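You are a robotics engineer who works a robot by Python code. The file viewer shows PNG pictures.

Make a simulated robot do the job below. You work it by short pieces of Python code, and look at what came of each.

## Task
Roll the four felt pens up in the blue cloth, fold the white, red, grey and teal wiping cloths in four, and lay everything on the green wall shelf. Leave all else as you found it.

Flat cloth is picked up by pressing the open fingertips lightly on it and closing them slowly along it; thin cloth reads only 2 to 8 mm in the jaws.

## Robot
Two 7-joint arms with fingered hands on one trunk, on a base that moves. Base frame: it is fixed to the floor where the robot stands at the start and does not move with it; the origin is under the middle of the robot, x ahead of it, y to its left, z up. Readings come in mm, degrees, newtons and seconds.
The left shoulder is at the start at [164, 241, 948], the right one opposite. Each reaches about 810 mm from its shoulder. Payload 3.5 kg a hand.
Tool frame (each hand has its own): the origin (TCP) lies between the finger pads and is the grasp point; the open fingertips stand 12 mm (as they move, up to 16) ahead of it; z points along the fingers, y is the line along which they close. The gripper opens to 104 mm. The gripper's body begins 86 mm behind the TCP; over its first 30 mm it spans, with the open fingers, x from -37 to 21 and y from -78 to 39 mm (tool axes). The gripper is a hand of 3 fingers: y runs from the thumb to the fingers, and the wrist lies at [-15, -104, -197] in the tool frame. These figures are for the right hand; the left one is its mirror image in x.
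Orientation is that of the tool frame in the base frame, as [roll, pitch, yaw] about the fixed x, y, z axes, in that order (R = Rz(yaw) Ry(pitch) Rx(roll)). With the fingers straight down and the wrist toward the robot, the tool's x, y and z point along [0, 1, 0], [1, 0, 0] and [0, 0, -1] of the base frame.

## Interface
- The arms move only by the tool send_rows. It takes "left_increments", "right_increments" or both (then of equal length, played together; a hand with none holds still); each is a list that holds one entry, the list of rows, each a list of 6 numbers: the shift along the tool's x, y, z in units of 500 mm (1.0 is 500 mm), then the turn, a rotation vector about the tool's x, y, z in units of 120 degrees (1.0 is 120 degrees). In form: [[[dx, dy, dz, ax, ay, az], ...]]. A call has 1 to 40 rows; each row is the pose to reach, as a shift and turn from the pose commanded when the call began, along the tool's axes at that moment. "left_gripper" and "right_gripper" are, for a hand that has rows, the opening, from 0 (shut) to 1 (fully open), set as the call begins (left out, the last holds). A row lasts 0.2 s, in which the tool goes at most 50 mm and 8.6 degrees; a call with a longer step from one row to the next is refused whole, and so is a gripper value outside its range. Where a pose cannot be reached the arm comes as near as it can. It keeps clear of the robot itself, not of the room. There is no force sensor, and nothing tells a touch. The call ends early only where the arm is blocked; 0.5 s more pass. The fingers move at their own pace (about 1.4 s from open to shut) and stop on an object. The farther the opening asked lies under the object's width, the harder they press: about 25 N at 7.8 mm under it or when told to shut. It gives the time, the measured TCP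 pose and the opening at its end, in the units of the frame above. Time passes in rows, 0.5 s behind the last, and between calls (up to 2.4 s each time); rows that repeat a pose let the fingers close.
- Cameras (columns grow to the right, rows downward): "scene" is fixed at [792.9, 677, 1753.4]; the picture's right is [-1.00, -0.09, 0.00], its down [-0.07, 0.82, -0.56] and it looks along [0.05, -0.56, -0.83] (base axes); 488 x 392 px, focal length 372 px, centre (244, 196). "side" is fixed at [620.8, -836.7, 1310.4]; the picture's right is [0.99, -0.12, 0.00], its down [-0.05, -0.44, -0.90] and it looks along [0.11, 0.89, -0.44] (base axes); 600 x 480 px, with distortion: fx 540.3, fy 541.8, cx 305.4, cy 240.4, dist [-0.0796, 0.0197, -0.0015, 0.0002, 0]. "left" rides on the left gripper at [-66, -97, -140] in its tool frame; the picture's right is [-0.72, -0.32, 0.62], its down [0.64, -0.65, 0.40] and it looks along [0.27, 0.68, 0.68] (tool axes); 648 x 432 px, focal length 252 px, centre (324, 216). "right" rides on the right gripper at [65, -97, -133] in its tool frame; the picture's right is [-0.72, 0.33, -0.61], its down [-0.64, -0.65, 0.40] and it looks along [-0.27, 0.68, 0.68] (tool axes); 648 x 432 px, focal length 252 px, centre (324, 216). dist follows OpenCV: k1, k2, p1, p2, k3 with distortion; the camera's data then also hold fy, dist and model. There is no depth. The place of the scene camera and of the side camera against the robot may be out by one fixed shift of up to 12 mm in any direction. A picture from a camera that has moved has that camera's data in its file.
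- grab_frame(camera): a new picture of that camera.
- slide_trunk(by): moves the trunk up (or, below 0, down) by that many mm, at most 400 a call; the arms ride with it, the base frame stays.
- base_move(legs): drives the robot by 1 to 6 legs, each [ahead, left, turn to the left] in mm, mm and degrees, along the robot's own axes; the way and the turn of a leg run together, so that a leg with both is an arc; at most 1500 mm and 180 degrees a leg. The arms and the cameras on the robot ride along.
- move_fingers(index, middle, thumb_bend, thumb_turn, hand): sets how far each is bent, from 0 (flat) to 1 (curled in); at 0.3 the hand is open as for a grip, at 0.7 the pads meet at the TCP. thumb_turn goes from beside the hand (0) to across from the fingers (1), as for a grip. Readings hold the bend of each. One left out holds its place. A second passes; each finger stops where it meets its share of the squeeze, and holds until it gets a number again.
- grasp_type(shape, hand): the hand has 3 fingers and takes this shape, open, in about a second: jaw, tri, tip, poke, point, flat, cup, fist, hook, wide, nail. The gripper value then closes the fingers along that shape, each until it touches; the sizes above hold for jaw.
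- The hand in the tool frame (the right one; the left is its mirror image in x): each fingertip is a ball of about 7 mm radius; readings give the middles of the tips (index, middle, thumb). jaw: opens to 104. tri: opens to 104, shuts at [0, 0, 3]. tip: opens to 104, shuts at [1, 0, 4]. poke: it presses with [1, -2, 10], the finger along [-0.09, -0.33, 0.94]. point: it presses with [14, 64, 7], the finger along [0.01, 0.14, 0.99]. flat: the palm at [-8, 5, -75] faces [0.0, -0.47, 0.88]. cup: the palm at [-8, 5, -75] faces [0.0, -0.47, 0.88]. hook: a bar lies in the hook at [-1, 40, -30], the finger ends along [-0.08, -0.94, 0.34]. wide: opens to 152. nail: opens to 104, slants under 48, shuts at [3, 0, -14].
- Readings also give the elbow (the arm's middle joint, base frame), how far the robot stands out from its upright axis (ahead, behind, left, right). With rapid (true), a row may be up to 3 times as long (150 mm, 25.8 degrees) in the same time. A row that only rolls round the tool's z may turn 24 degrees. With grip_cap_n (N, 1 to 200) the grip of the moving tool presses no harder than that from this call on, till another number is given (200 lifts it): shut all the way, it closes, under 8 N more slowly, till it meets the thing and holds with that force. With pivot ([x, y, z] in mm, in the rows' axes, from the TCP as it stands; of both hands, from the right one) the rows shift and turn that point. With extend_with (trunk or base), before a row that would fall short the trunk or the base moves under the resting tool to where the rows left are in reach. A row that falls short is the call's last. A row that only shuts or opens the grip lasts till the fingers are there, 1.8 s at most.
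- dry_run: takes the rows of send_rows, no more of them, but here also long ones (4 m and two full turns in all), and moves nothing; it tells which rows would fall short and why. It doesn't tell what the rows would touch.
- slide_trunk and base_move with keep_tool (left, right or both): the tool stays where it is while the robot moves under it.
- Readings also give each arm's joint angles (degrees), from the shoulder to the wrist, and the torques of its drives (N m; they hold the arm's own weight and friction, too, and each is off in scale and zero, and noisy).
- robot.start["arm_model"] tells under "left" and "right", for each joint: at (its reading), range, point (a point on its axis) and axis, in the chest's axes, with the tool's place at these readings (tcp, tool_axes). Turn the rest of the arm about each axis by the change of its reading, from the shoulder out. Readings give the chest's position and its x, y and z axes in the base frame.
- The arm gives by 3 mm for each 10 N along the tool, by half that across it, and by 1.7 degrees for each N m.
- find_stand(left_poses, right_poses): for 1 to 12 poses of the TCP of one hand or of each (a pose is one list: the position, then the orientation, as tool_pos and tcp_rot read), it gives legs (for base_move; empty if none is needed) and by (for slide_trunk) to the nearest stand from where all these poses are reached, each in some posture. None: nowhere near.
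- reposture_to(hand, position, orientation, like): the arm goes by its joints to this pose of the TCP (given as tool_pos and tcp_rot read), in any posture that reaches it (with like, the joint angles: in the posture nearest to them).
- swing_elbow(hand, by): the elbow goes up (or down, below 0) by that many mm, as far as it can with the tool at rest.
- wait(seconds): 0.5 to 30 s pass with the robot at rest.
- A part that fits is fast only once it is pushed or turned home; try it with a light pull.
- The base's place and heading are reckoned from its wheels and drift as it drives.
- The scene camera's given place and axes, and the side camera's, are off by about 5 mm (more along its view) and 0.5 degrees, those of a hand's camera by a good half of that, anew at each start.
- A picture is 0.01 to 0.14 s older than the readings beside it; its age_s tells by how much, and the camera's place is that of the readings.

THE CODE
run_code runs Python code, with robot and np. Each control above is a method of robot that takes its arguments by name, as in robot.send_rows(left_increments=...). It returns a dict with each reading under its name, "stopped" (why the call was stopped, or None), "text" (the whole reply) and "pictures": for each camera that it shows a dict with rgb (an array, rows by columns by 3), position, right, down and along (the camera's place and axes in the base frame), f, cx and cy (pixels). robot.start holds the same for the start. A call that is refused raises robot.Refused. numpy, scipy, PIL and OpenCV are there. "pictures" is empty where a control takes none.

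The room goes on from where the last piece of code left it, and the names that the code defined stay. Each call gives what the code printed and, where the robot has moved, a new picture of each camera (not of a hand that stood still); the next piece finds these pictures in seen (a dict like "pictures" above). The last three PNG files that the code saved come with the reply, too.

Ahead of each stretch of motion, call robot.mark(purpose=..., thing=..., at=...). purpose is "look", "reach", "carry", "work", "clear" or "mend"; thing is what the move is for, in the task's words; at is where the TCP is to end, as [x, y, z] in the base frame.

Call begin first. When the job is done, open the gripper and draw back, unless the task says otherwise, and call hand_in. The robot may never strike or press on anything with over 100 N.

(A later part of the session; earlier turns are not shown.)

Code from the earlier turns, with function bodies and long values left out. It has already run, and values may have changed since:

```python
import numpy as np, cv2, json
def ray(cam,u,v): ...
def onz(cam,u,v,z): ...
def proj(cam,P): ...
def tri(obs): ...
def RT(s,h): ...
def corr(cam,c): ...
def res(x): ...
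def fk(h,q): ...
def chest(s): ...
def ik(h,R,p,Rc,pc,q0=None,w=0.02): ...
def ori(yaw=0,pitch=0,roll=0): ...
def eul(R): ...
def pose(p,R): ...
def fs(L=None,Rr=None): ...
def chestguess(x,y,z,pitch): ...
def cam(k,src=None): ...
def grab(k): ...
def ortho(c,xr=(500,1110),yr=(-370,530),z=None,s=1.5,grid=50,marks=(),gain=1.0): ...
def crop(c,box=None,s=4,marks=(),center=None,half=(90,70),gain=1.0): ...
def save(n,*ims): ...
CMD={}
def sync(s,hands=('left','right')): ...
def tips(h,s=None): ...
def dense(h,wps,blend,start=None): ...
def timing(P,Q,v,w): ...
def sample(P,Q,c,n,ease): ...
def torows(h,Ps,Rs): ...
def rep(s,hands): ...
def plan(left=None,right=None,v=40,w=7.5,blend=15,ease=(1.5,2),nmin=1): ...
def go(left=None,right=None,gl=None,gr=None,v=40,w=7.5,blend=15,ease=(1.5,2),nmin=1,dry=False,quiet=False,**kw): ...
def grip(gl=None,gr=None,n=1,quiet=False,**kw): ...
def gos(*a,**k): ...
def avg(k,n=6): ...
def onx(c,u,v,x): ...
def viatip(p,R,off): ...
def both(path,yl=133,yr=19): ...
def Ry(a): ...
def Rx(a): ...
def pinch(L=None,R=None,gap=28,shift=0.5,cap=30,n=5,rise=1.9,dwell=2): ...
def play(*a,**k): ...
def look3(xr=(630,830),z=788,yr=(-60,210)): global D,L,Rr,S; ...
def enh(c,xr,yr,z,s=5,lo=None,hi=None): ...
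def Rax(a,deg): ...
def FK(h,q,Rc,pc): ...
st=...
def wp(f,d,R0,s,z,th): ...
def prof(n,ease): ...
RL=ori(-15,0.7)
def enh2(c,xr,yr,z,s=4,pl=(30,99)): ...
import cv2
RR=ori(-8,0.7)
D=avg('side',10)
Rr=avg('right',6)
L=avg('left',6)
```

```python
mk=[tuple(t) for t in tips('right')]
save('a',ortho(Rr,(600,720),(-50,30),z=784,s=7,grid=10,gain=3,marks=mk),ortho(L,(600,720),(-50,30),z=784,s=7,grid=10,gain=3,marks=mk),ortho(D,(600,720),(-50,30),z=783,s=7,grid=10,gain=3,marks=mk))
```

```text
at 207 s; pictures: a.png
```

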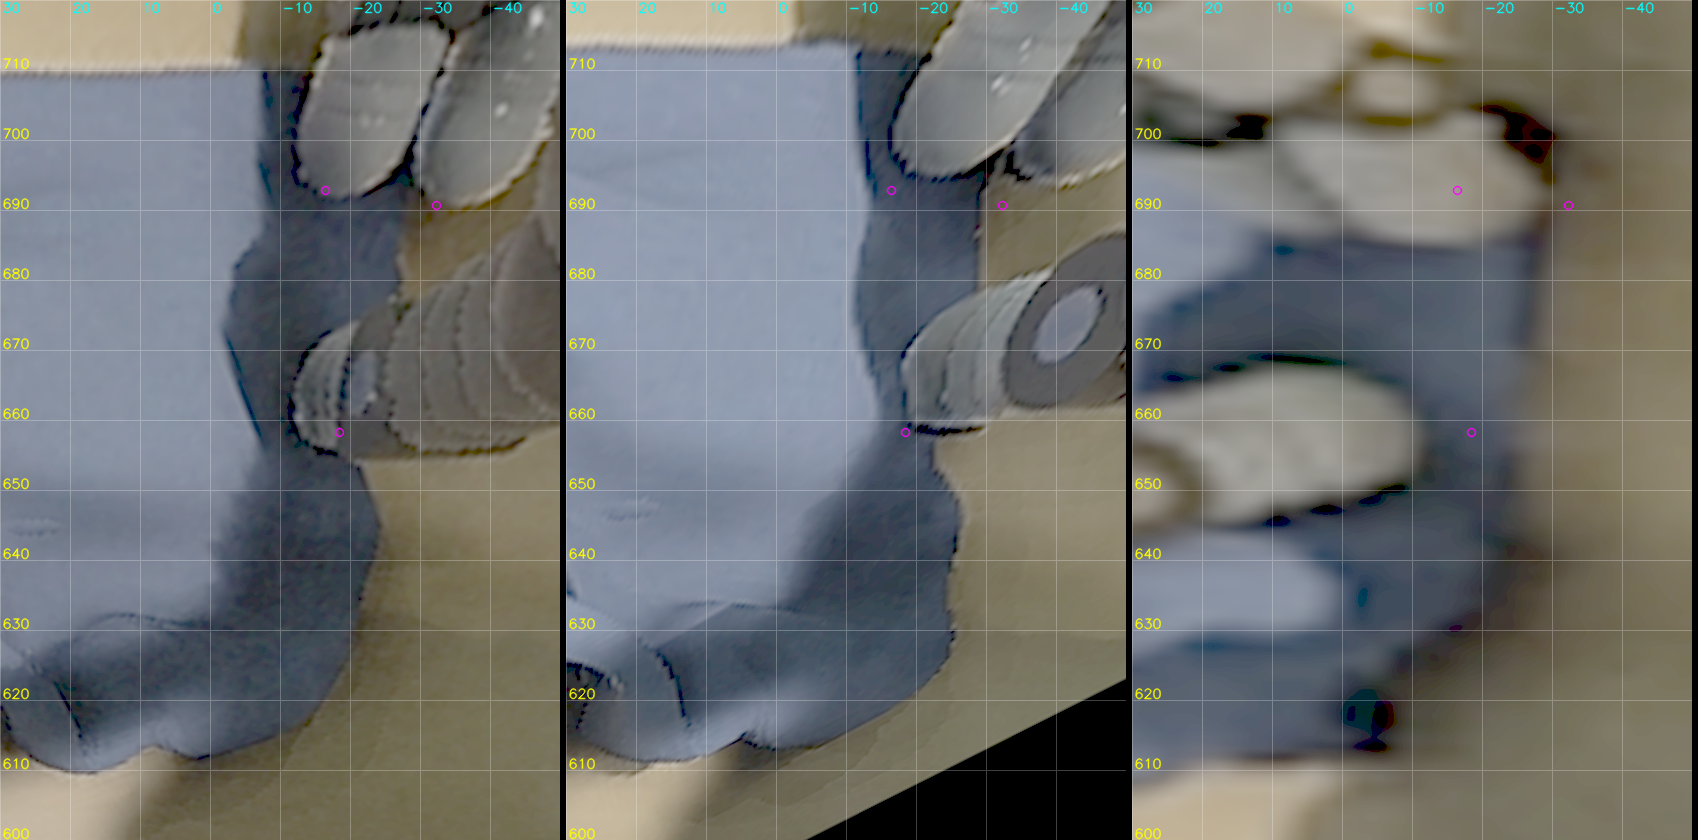

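```python
go([((665,171,792.8),RL)],[((679.5,-18.5,798),RR),((679.5,-18.5,791.6),RR)],gr=27,v=4,blend=1,grip_cap_n=30)
print(tips('right'),st['right_fingertips'])
pinch(L=1,R=1,gap=28,shift=0.0,cap=30)
pl=CMD['left'][1].copy(); pr=CMD['right'][1].copy()
robot.mark(purpose='work',thing='blue cloth roll',at=[672,76,815])
go([(pl+[0,-1.5,18],)],[(pr+[0,1.5,19],)],v=6,ease=(4,2))
D=avg('side',8);Rr=avg('right',4);L=avg('left',4);S=avg('scene',4)
save('a',crop(D,(215,225,315,320),9,gain=2.4))
save('b',crop(Rr,(0,60,400,400),2,gain=2.4),crop(L,(280,0,640,400),2,gain=2.4))
```

```text
left p [664.8 171.4 793.7] err [-0.2  0.4  0.9] rot err 0.2 w 29.1 q [84, 43, -99, 118, 32, -65, 76] tipz [789.9 789.7 790.6]
right p [679.6 -18.6 791.9] err [ 0.1 -0.1  0.3] rot err 0.2 w 22.4 q [49, 18, -58, 109, 7, -98, 66] tipz [789.3 788.7 789.7]
[[696.5 -14.9 789.3]
 [694.4 -30.7 788.7]
 [666.9 -15.5 789.7]] [[6.0, 16.2, 2.8], [-10.0, 16.3, 3.3], [1.3, -13.0, 2.1]]
left w 0.0 tips [[-5.2, 4.4, 5.0], [12.4, -3.1, 3.2], [0.0, -7.3, 3.7]] err [-0.1  0.2  0.2]
right w 0.0 tips [[8.1, -3.4, -0.4], [-8.8, 0.9, 0.5], [1.1, 13.3, -5.1]] err [-0.2 -0.4 -0.2]
left p [664.5 170.5 813. ] err [-0.5  1.   0.3] rot err 0.2 w 0.0 q [86, 43, -98, 120, 34, -67, 75] tipz [809.  809.8 809.2]
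right p [679.2 -17.  812.7] err [-0.3  0.   0.2] rot err 0.2 w 0.0 q [50, 17, -57, 111, 8, -102, 65] tipz [812.9 811.9 818.5]
at 213 s; pictures: scene, right, left, side, a.png, b.png
```

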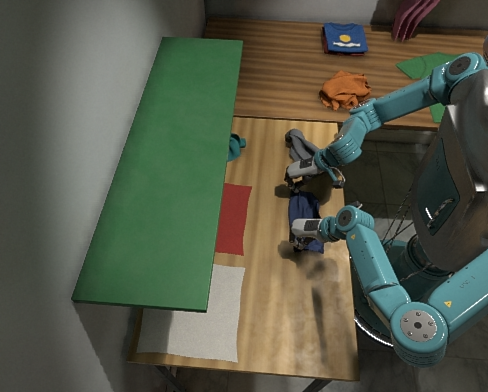

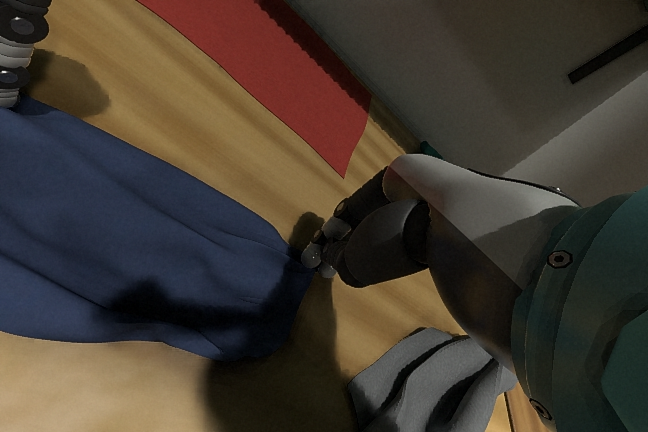

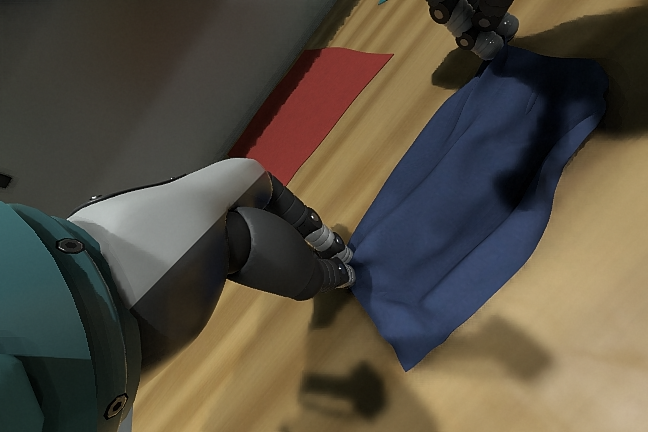

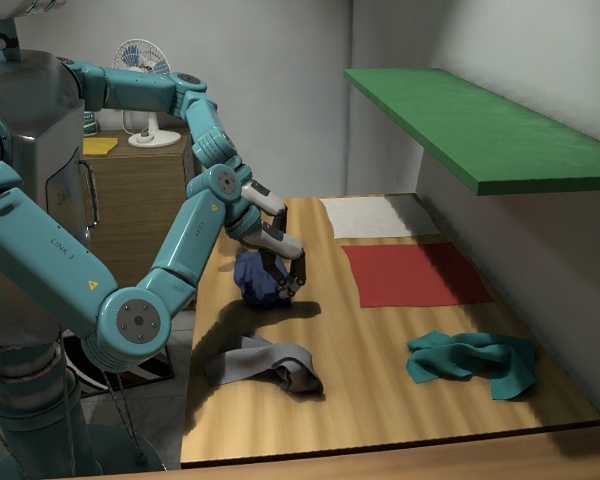

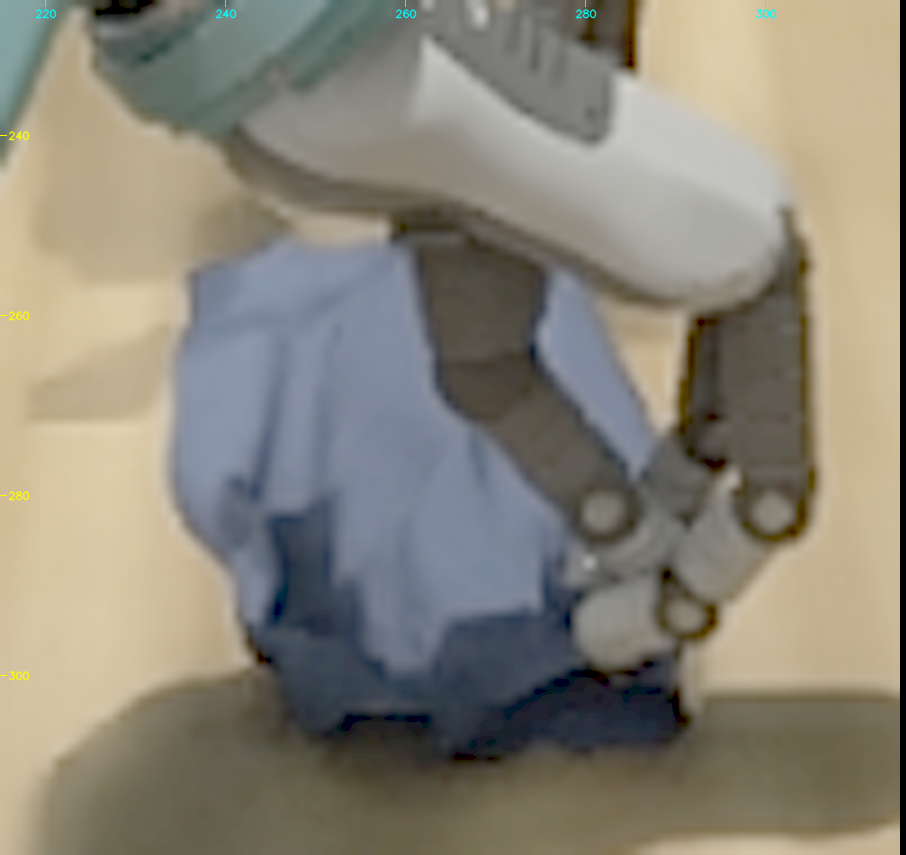

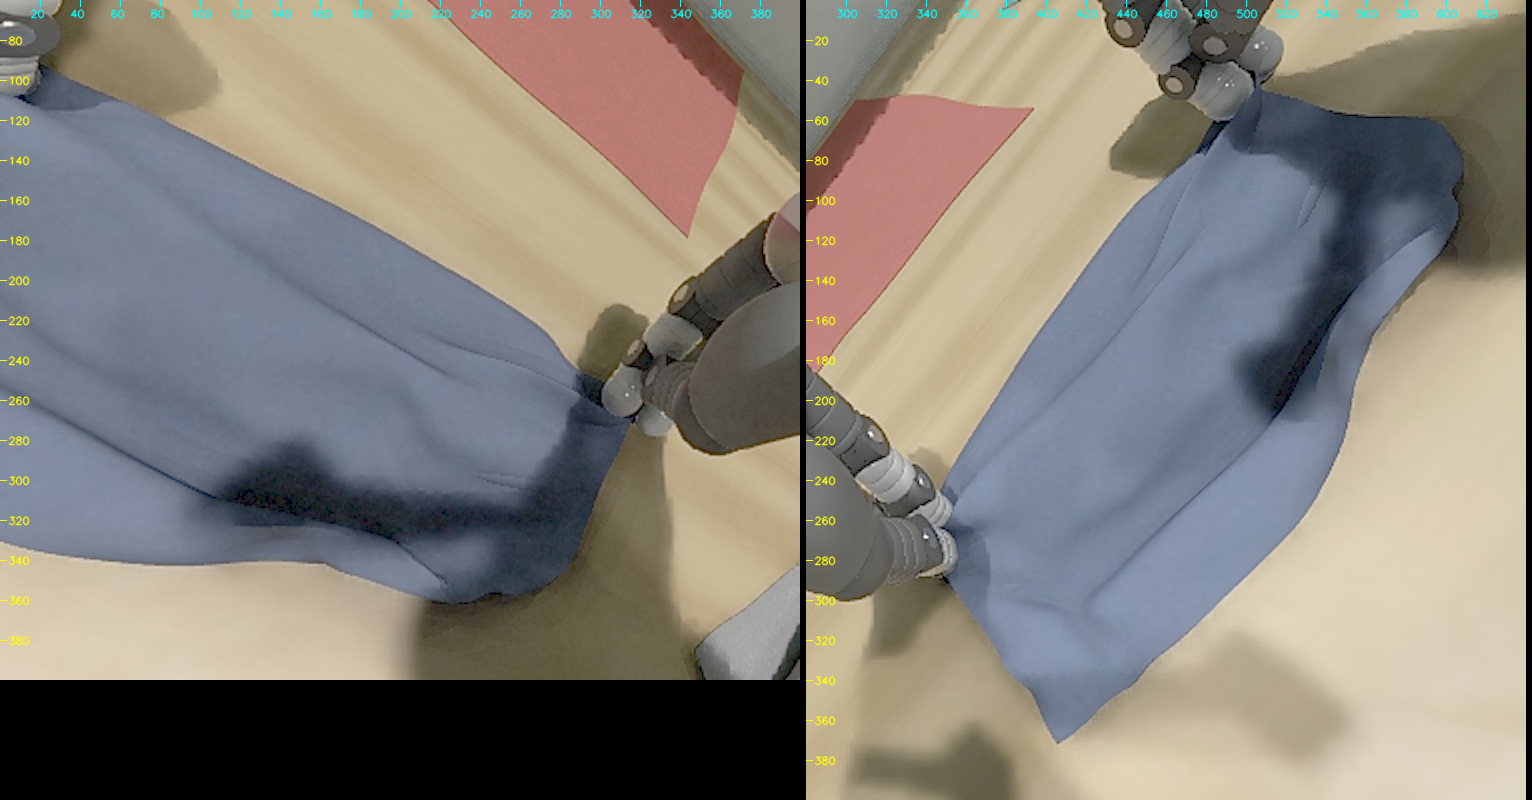

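```python
D=avg('side',30)
save('a',crop(D,(250,285,305,315),22,gain=3.5))
S=avg('scene',12)
save('b',ortho(S,(570,730),(-50,200),z=790,s=4,grid=20,gain=2))
print(st['right_fingertips'],st['right_bend'])
```

```text
[[4.8, -3.0, -0.2], [-11.9, 0.9, 0.8], [-0.6, 12.0, -5.7]] [0.73, 0.72, 0.81, 1.0]
at 213 s; pictures: a.png, b.png
```

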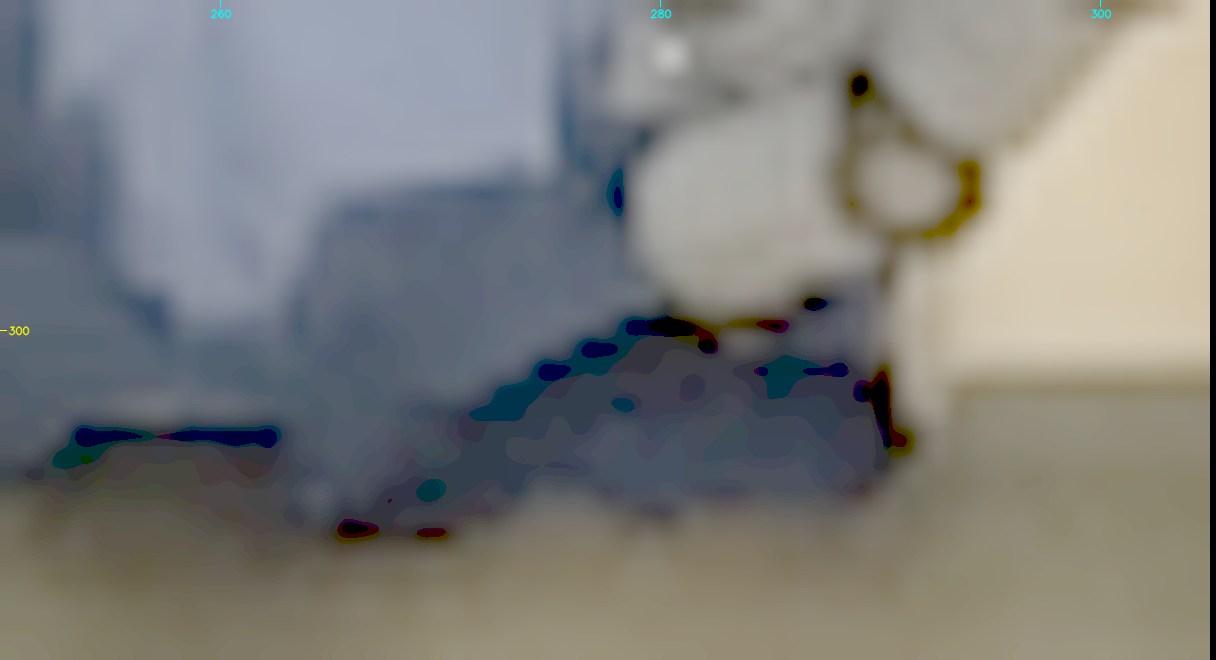

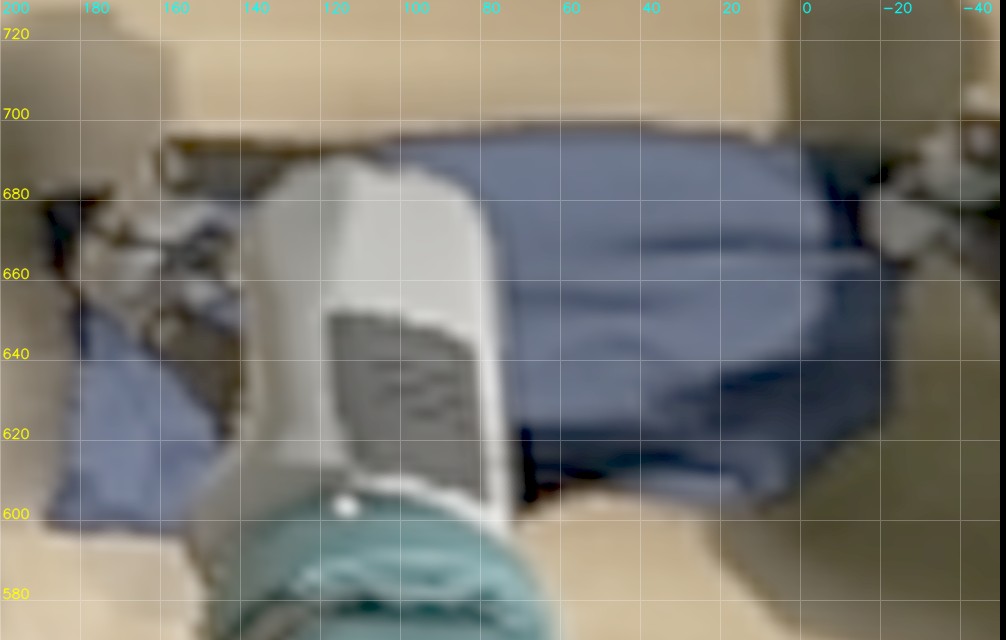

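```python
robot.mark(purpose='mend',thing='blue cloth roll',at=[676,-19,804])
go([(pl+[0,0,1],)],[((677,-20,805),)],v=8)
grip(gr=30)
D=avg('side',10);Rr=avg('right',6);L=avg('left',6)
mk=[tuple(t) for t in tips('right')]
print(st['right_fingertips'],mk)
save('a',ortho(Rr,(600,720),(-50,30),z=784,s=7,grid=10,gain=3,marks=mk),ortho(L,(600,720),(-50,30),z=784,s=7,grid=10,gain=3,marks=mk),ortho(D,(600,720),(-50,30),z=783,s=7,grid=10,gain=3,marks=mk))
save('b',crop(Rr,(0,60,400,400),2,gain=2.4),crop(L,(280,0,640,400),2,gain=2.4))
```

```text
left p [665.2 171.3 795.8] err [0.2 0.3 0.1] rot err 0.2 w 0.0 q [85, 43, -100, 118, 32, -65, 76] tipz [791.8 792.6 792. ]
right p [676.5 -19.7 805.3] err [-0.5  0.3  0.3] rot err 0.2 w 0.0 q [49, 18, -57, 111, 8, -100, 66] tipz [805.5 804.5 811.1]
right p [676.5 -19.6 805.4] err [-0.5  0.4  0.4] rot err 0.2 w 27.4 q [49, 18, -57, 111, 8, -100, 66] tipz [802.  801.7 802.1]
[[4.8, 22.3, 3.7], [-10.6, 21.7, 3.9], [0.0, -22.3, 3.1]] [(np.float64(699.286920616559), np.float64(-17.903769502664005), np.float64(801.9504999036747)), (np.float64(696.5781878547596), np.float64(-33.07463476629067), np.float64(801.6904730242176)), (np.float64(654.4466037776036), np.float64(-16.52809133984237), np.float64(802.0666694970885))]
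at 216 s; pictures: scene, right, left, side, a.png, b.png
```

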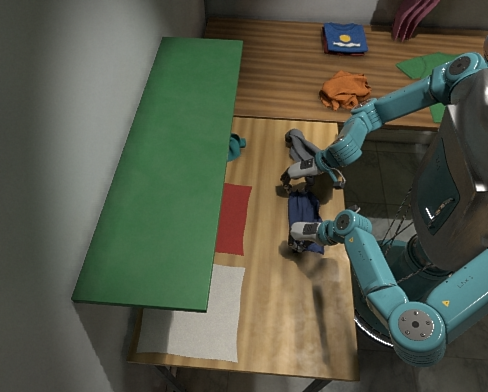

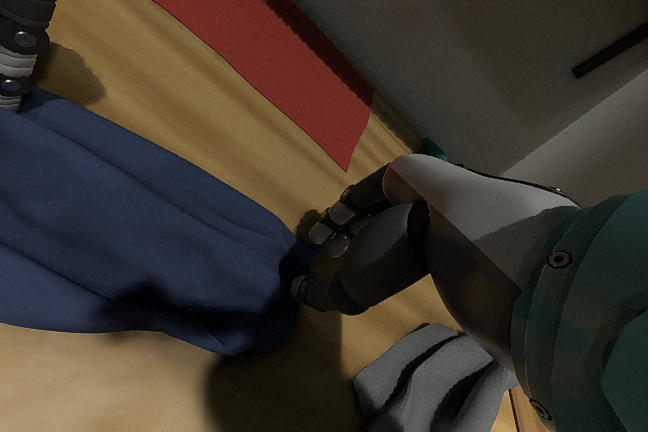

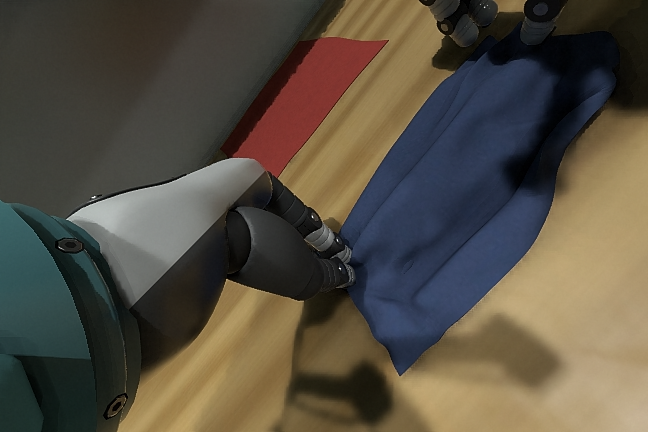

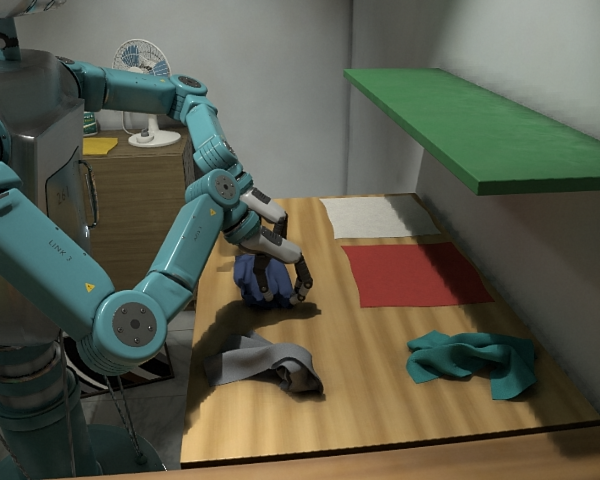

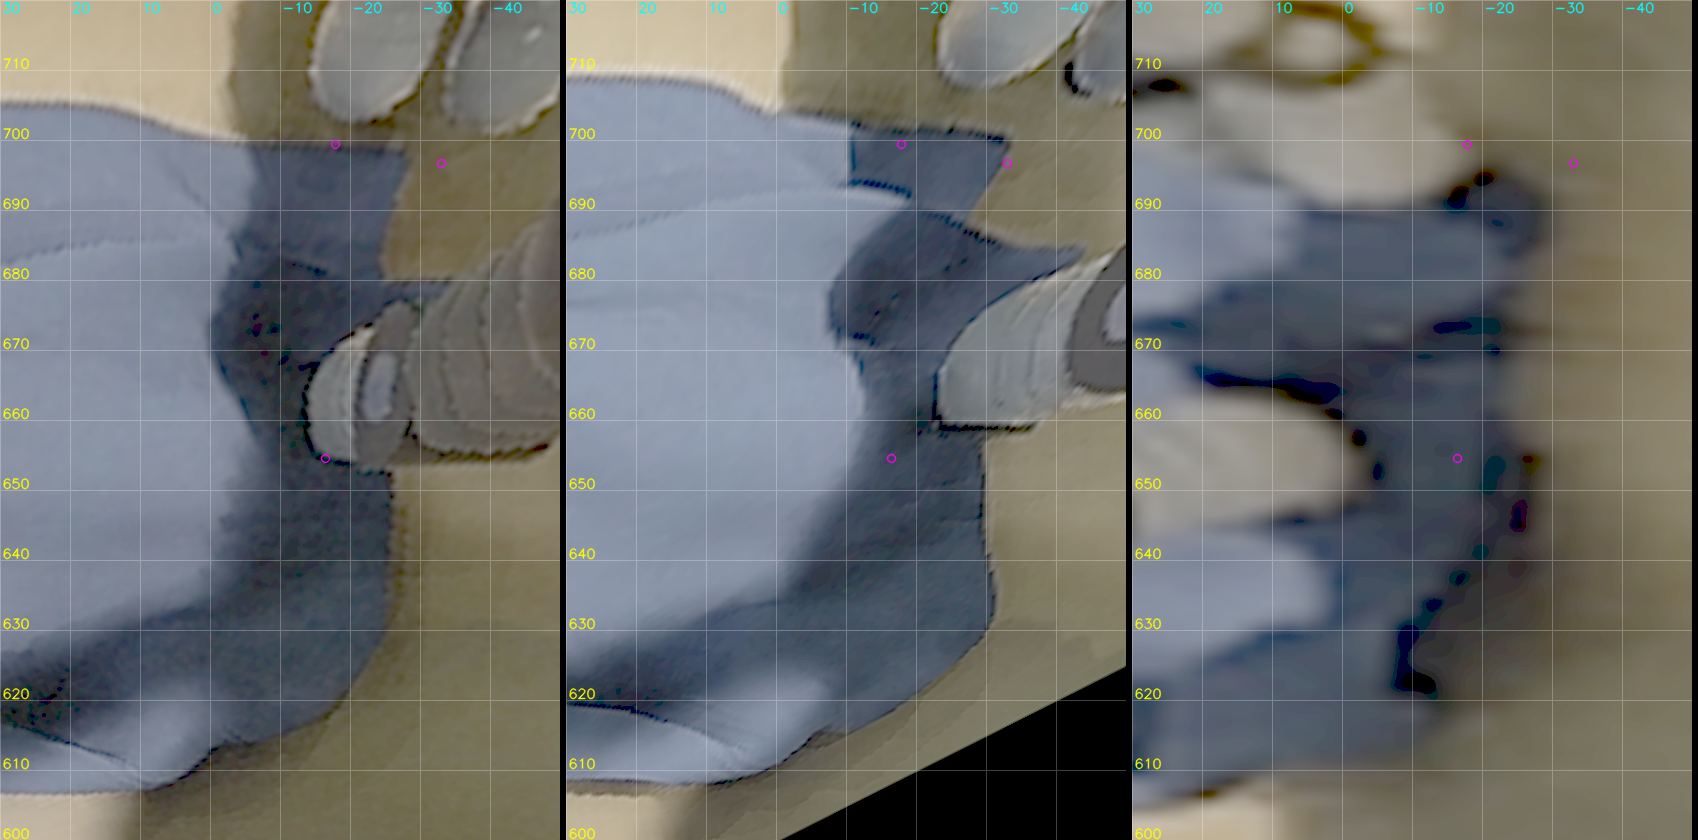

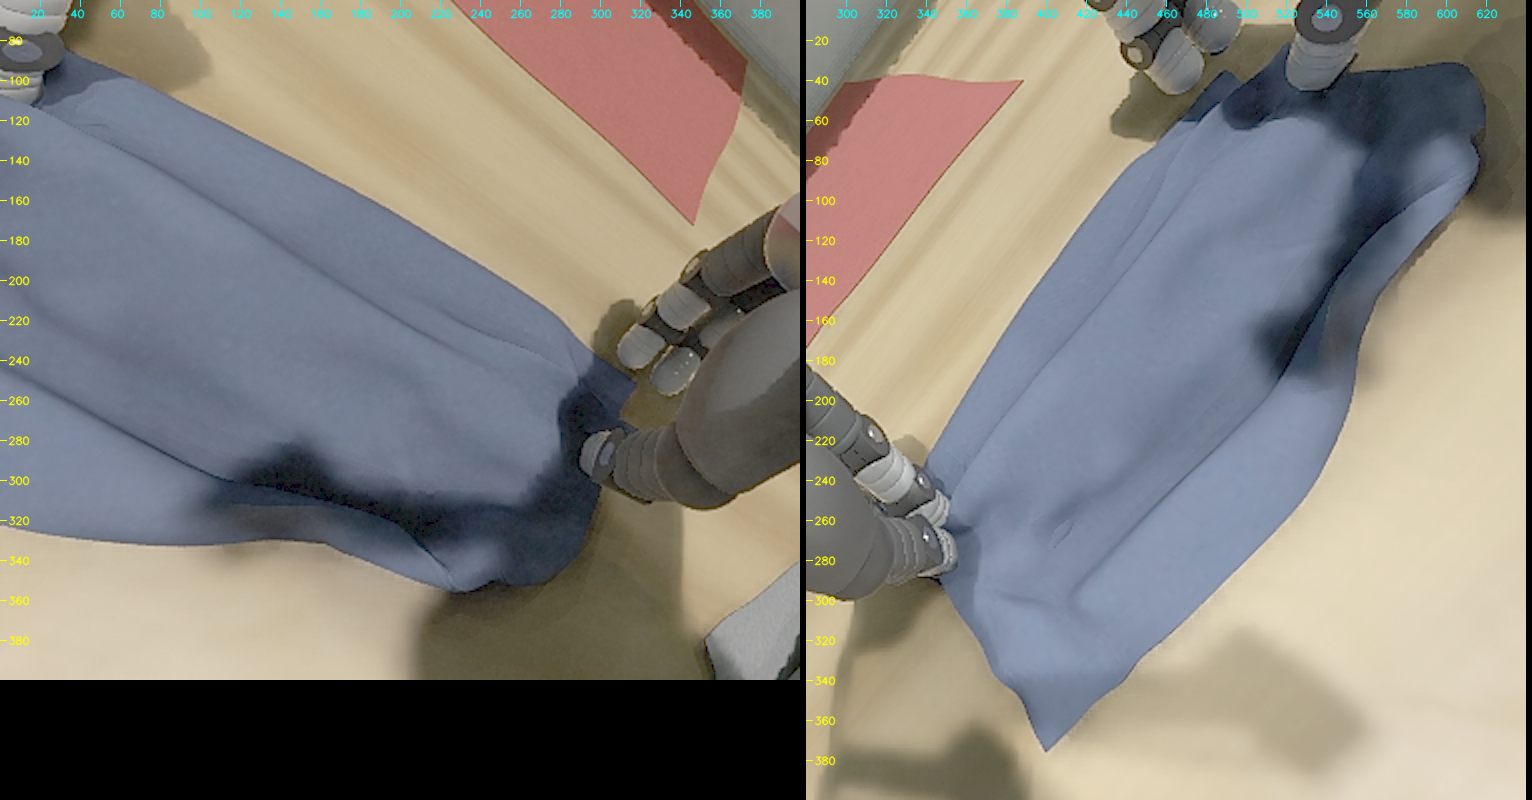

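```python
RR=ori(-5,0.5)
go(None,[((671,-19,803),RR),((671,-19,790.8),RR)],v=4,blend=1)
print(tips('right'),st['right_fingertips'])
pinch(R=1,gap=28,shift=0.0,cap=30)
pl=CMD['left'][1].copy(); pr=CMD['right'][1].copy()
robot.mark(purpose='work',thing='blue cloth roll',at=[668,76,818])
go([((pl[0],pl[1]-1.5,819),)],[((pr[0],pr[1]+1.5,818),)],v=6,ease=(4,2))
D=avg('side',8);Rr=avg('right',4);L=avg('left',4);S=avg('scene',4)
save('a',crop(D,(215,225,315,320),9,gain=2.4))
save('b',crop(Rr,(0,60,400,400),2,gain=2.4),crop(L,(280,0,640,400),2,gain=2.4))
```

```text
right p [670.3 -18.6 792.9] err [-0.7  0.4  2.1] rot err 0.3 w 27.7 q [48, 19, -58, 111, 8, -97, 64] tipz [789.3 789.1 789.7]
[[693.  -15.8 789.3]
 [691.  -31.  789.1]
 [648.1 -16.6 789.7]] [[4.8, 22.3, 3.7], [-10.6, 21.7, 3.9], [0.0, -22.3, 3.1]]
right w 0.0 tips [[5.5, 3.2, 4.1], [-10.2, 0.1, 3.2], [-1.3, -8.5, 2.8]] err [-0.7  0.4  1.2]
left p [665.1 170.4 818.8] err [ 0.1  0.9 -0.2] rot err 0.2 w 0.0 q [87, 43, -98, 120, 35, -67, 75] tipz [814.2 815.6 815. ]
right p [670.7 -17.5 818.1] err [-0.3  0.   0.1] rot err 0.2 w 0.0 q [50, 18, -56, 113, 10, -102, 63] tipz [814.1 814.9 815.3]
at 222 s; pictures: scene, right, left, side, a.png, b.png
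```

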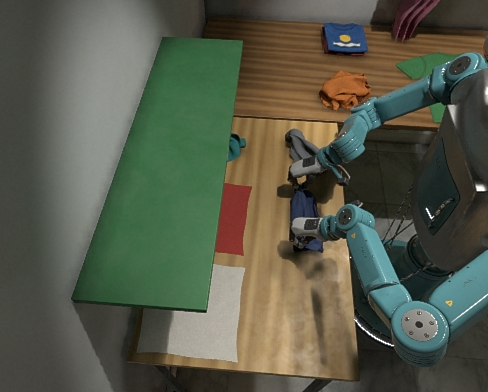

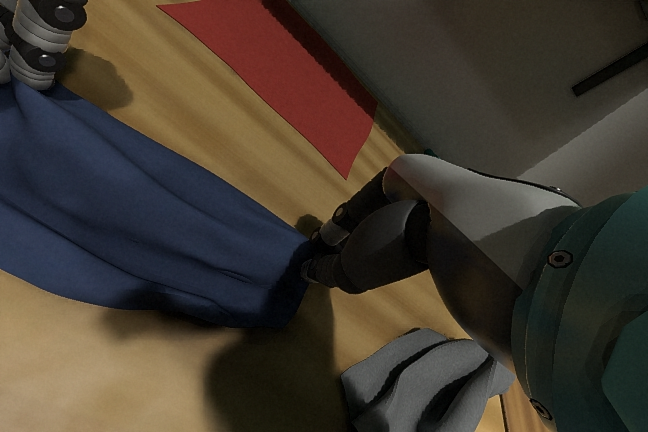

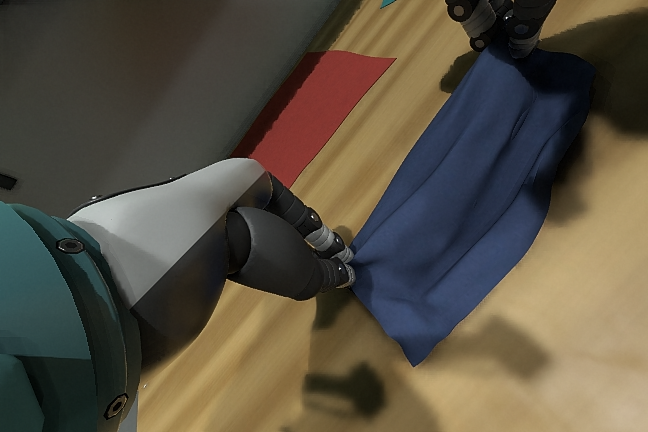

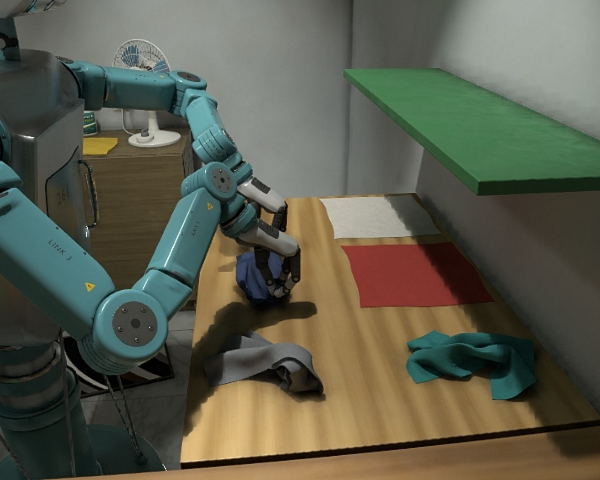

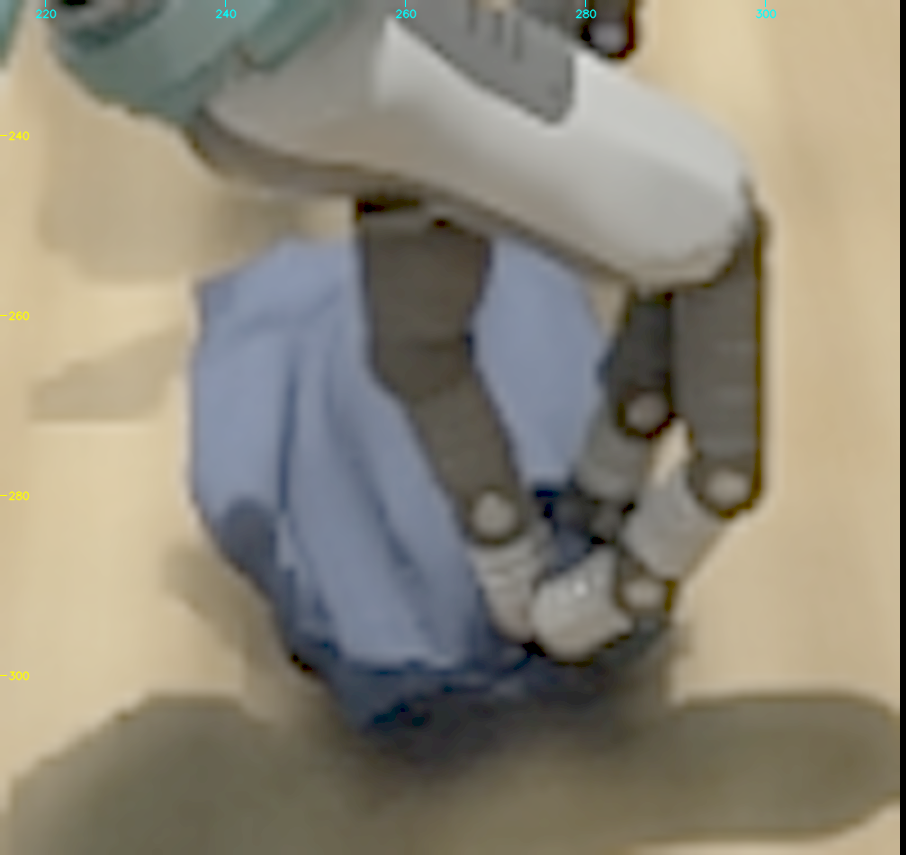

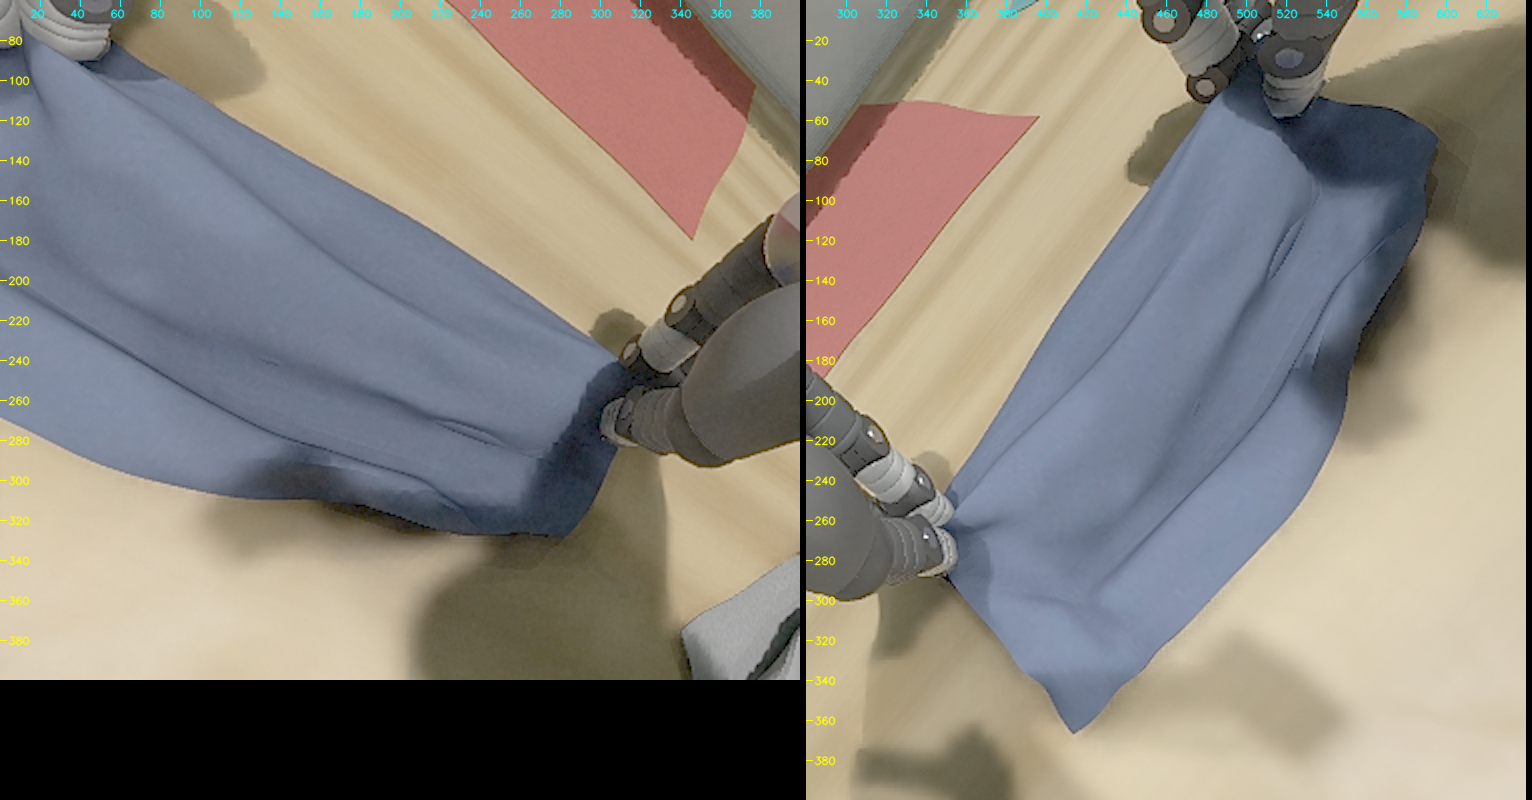

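```python
RL=CMD['left'][0]; RR=CMD['right'][0]
gos([((668,169.5,842),Ry(-12)@RL),((672,169.5,866),Ry(-28)@RL)],[((671,-17.5,841),Ry(-12)@RR),((673,-17.5,865),Ry(-28)@RR)],v=10,w=3.5,ease=(2,2))
D=avg('side',8);Rr=avg('right',4);L=avg('left',4);S=avg('scene',4)
save('a',crop(D,(215,205,315,320),8,gain=2.4),crop(S,(270,170,350,265),9,gain=2))
save('b',crop(Rr,(0,60,400,400),2,gain=2.4),crop(L,(280,0,640,400),2,gain=2.4))
```

```text
left p [672.2 169.8 866.1] err [0.2 0.3 0.1] rot err 0.2 w 0.0 q [81, 46, -101, 133, -4, -79, 86] tipz [863.3 863.4 859.8]
right p [673.  -17.5 864.7] err [ 0.  -0.  -0.3] rot err 0.3 w 0.0 q [47, 23, -69, 126, -20, -96, 72] tipz [862.9 861.5 858.2]
at 225 s; pictures: scene, right, left, side, a.png, b.png
```

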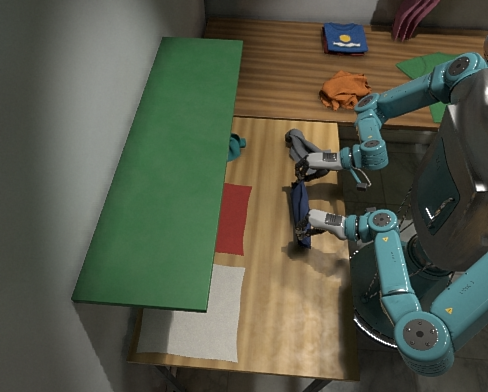

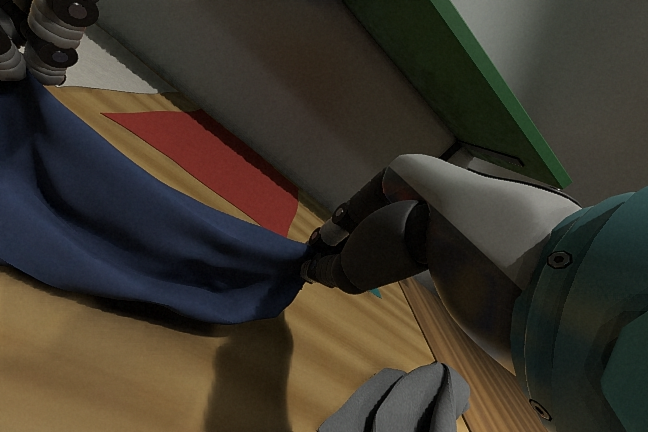

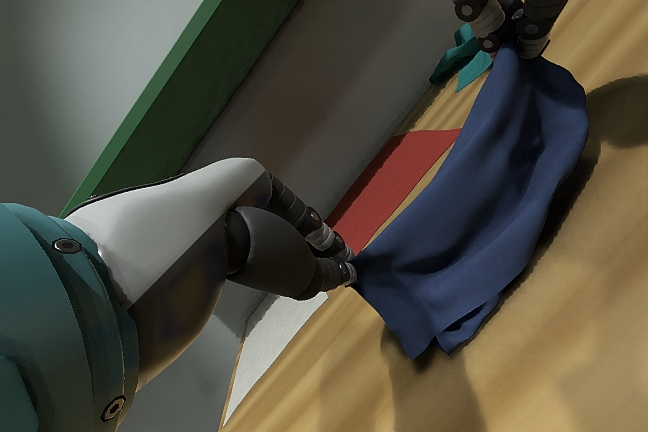

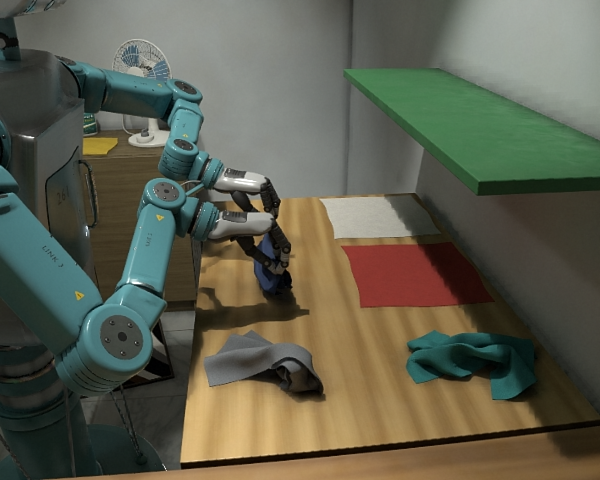

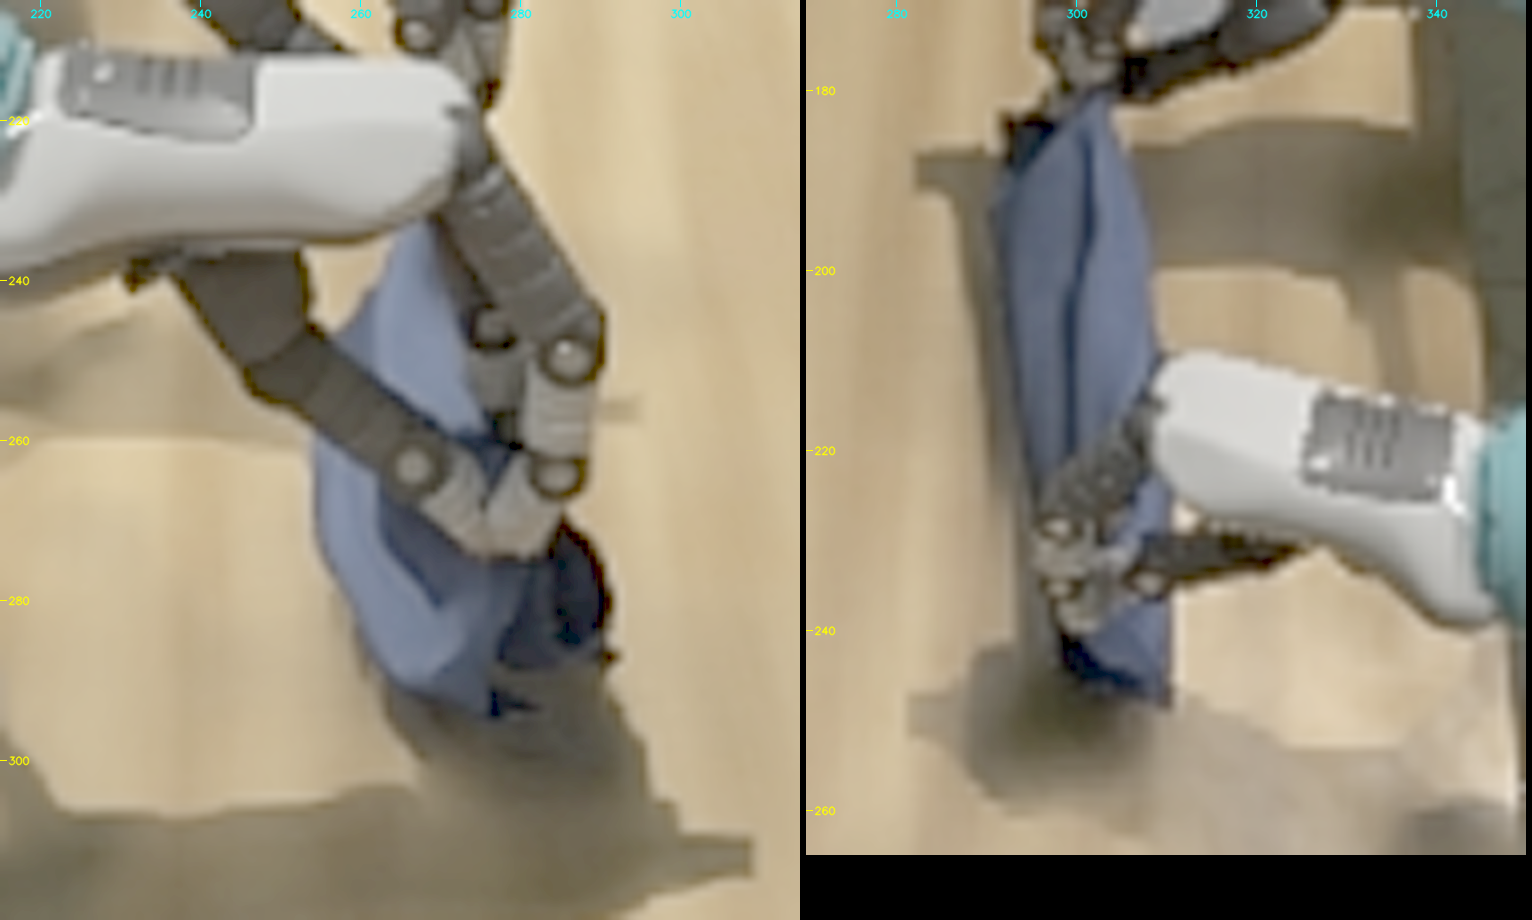

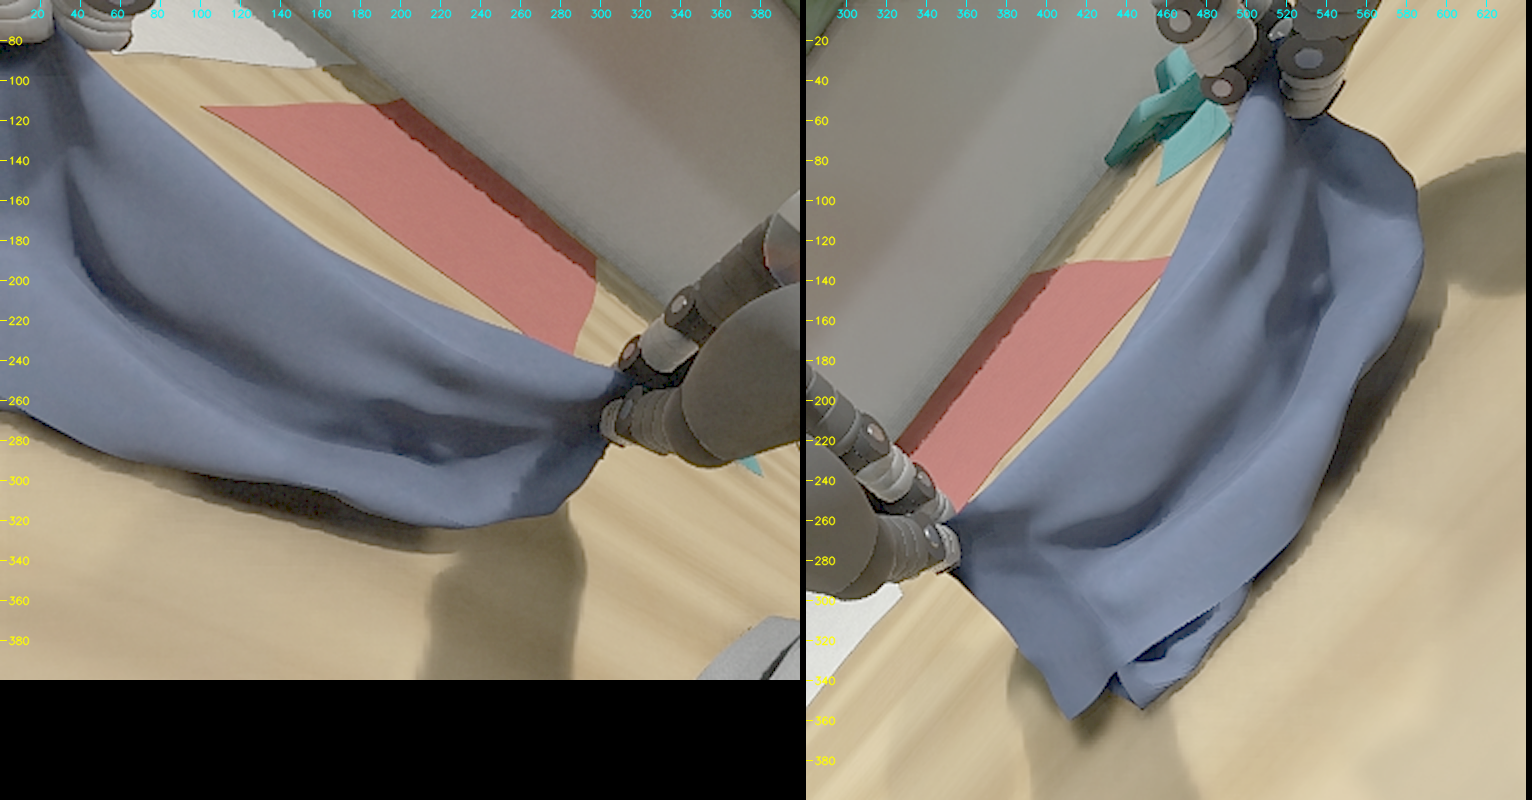

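```python
L=avg('left',10);D=avg('side',20);S=avg('scene',12)
save('a',crop(L,(380,250,540,380),8,gain=3.0))
save('b',crop(D,(250,255,300,305),18,gain=3.2),crop(S,(285,215,320,260),20,gain=2.6))
for uv in [(448,353),(412,358),(470,340),(500,310),(430,338)]:
    print(uv,[np.round(onz(L,*uv,z)) for z in (782,795,810,825)])
print(L['position'])
```

```text
(448, 353) [array([641., 166., 782.]), array([630., 163., 795.]), array([618., 160., 810.]), array([606., 157., 825.])]
(412, 358) [array([659., 189., 782.]), array([647., 184., 795.]), array([633., 179., 810.]), array([619., 173., 825.])]
(470, 340) [array([636., 150., 782.]), array([626., 149., 795.]), array([614., 147., 810.]), array([602., 145., 825.])]
(500, 310) [array([634., 124., 782.]), array([624., 125., 795.]), array([613., 126., 810.]), array([601., 127., 825.])]
(430, 338) [array([659., 169., 782.]), array([646., 166., 795.]), array([632., 163., 810.]), array([618., 159., 825.])]
[514.2 132.1 936. ]
at 226 s; pictures: a.png, b.png
```

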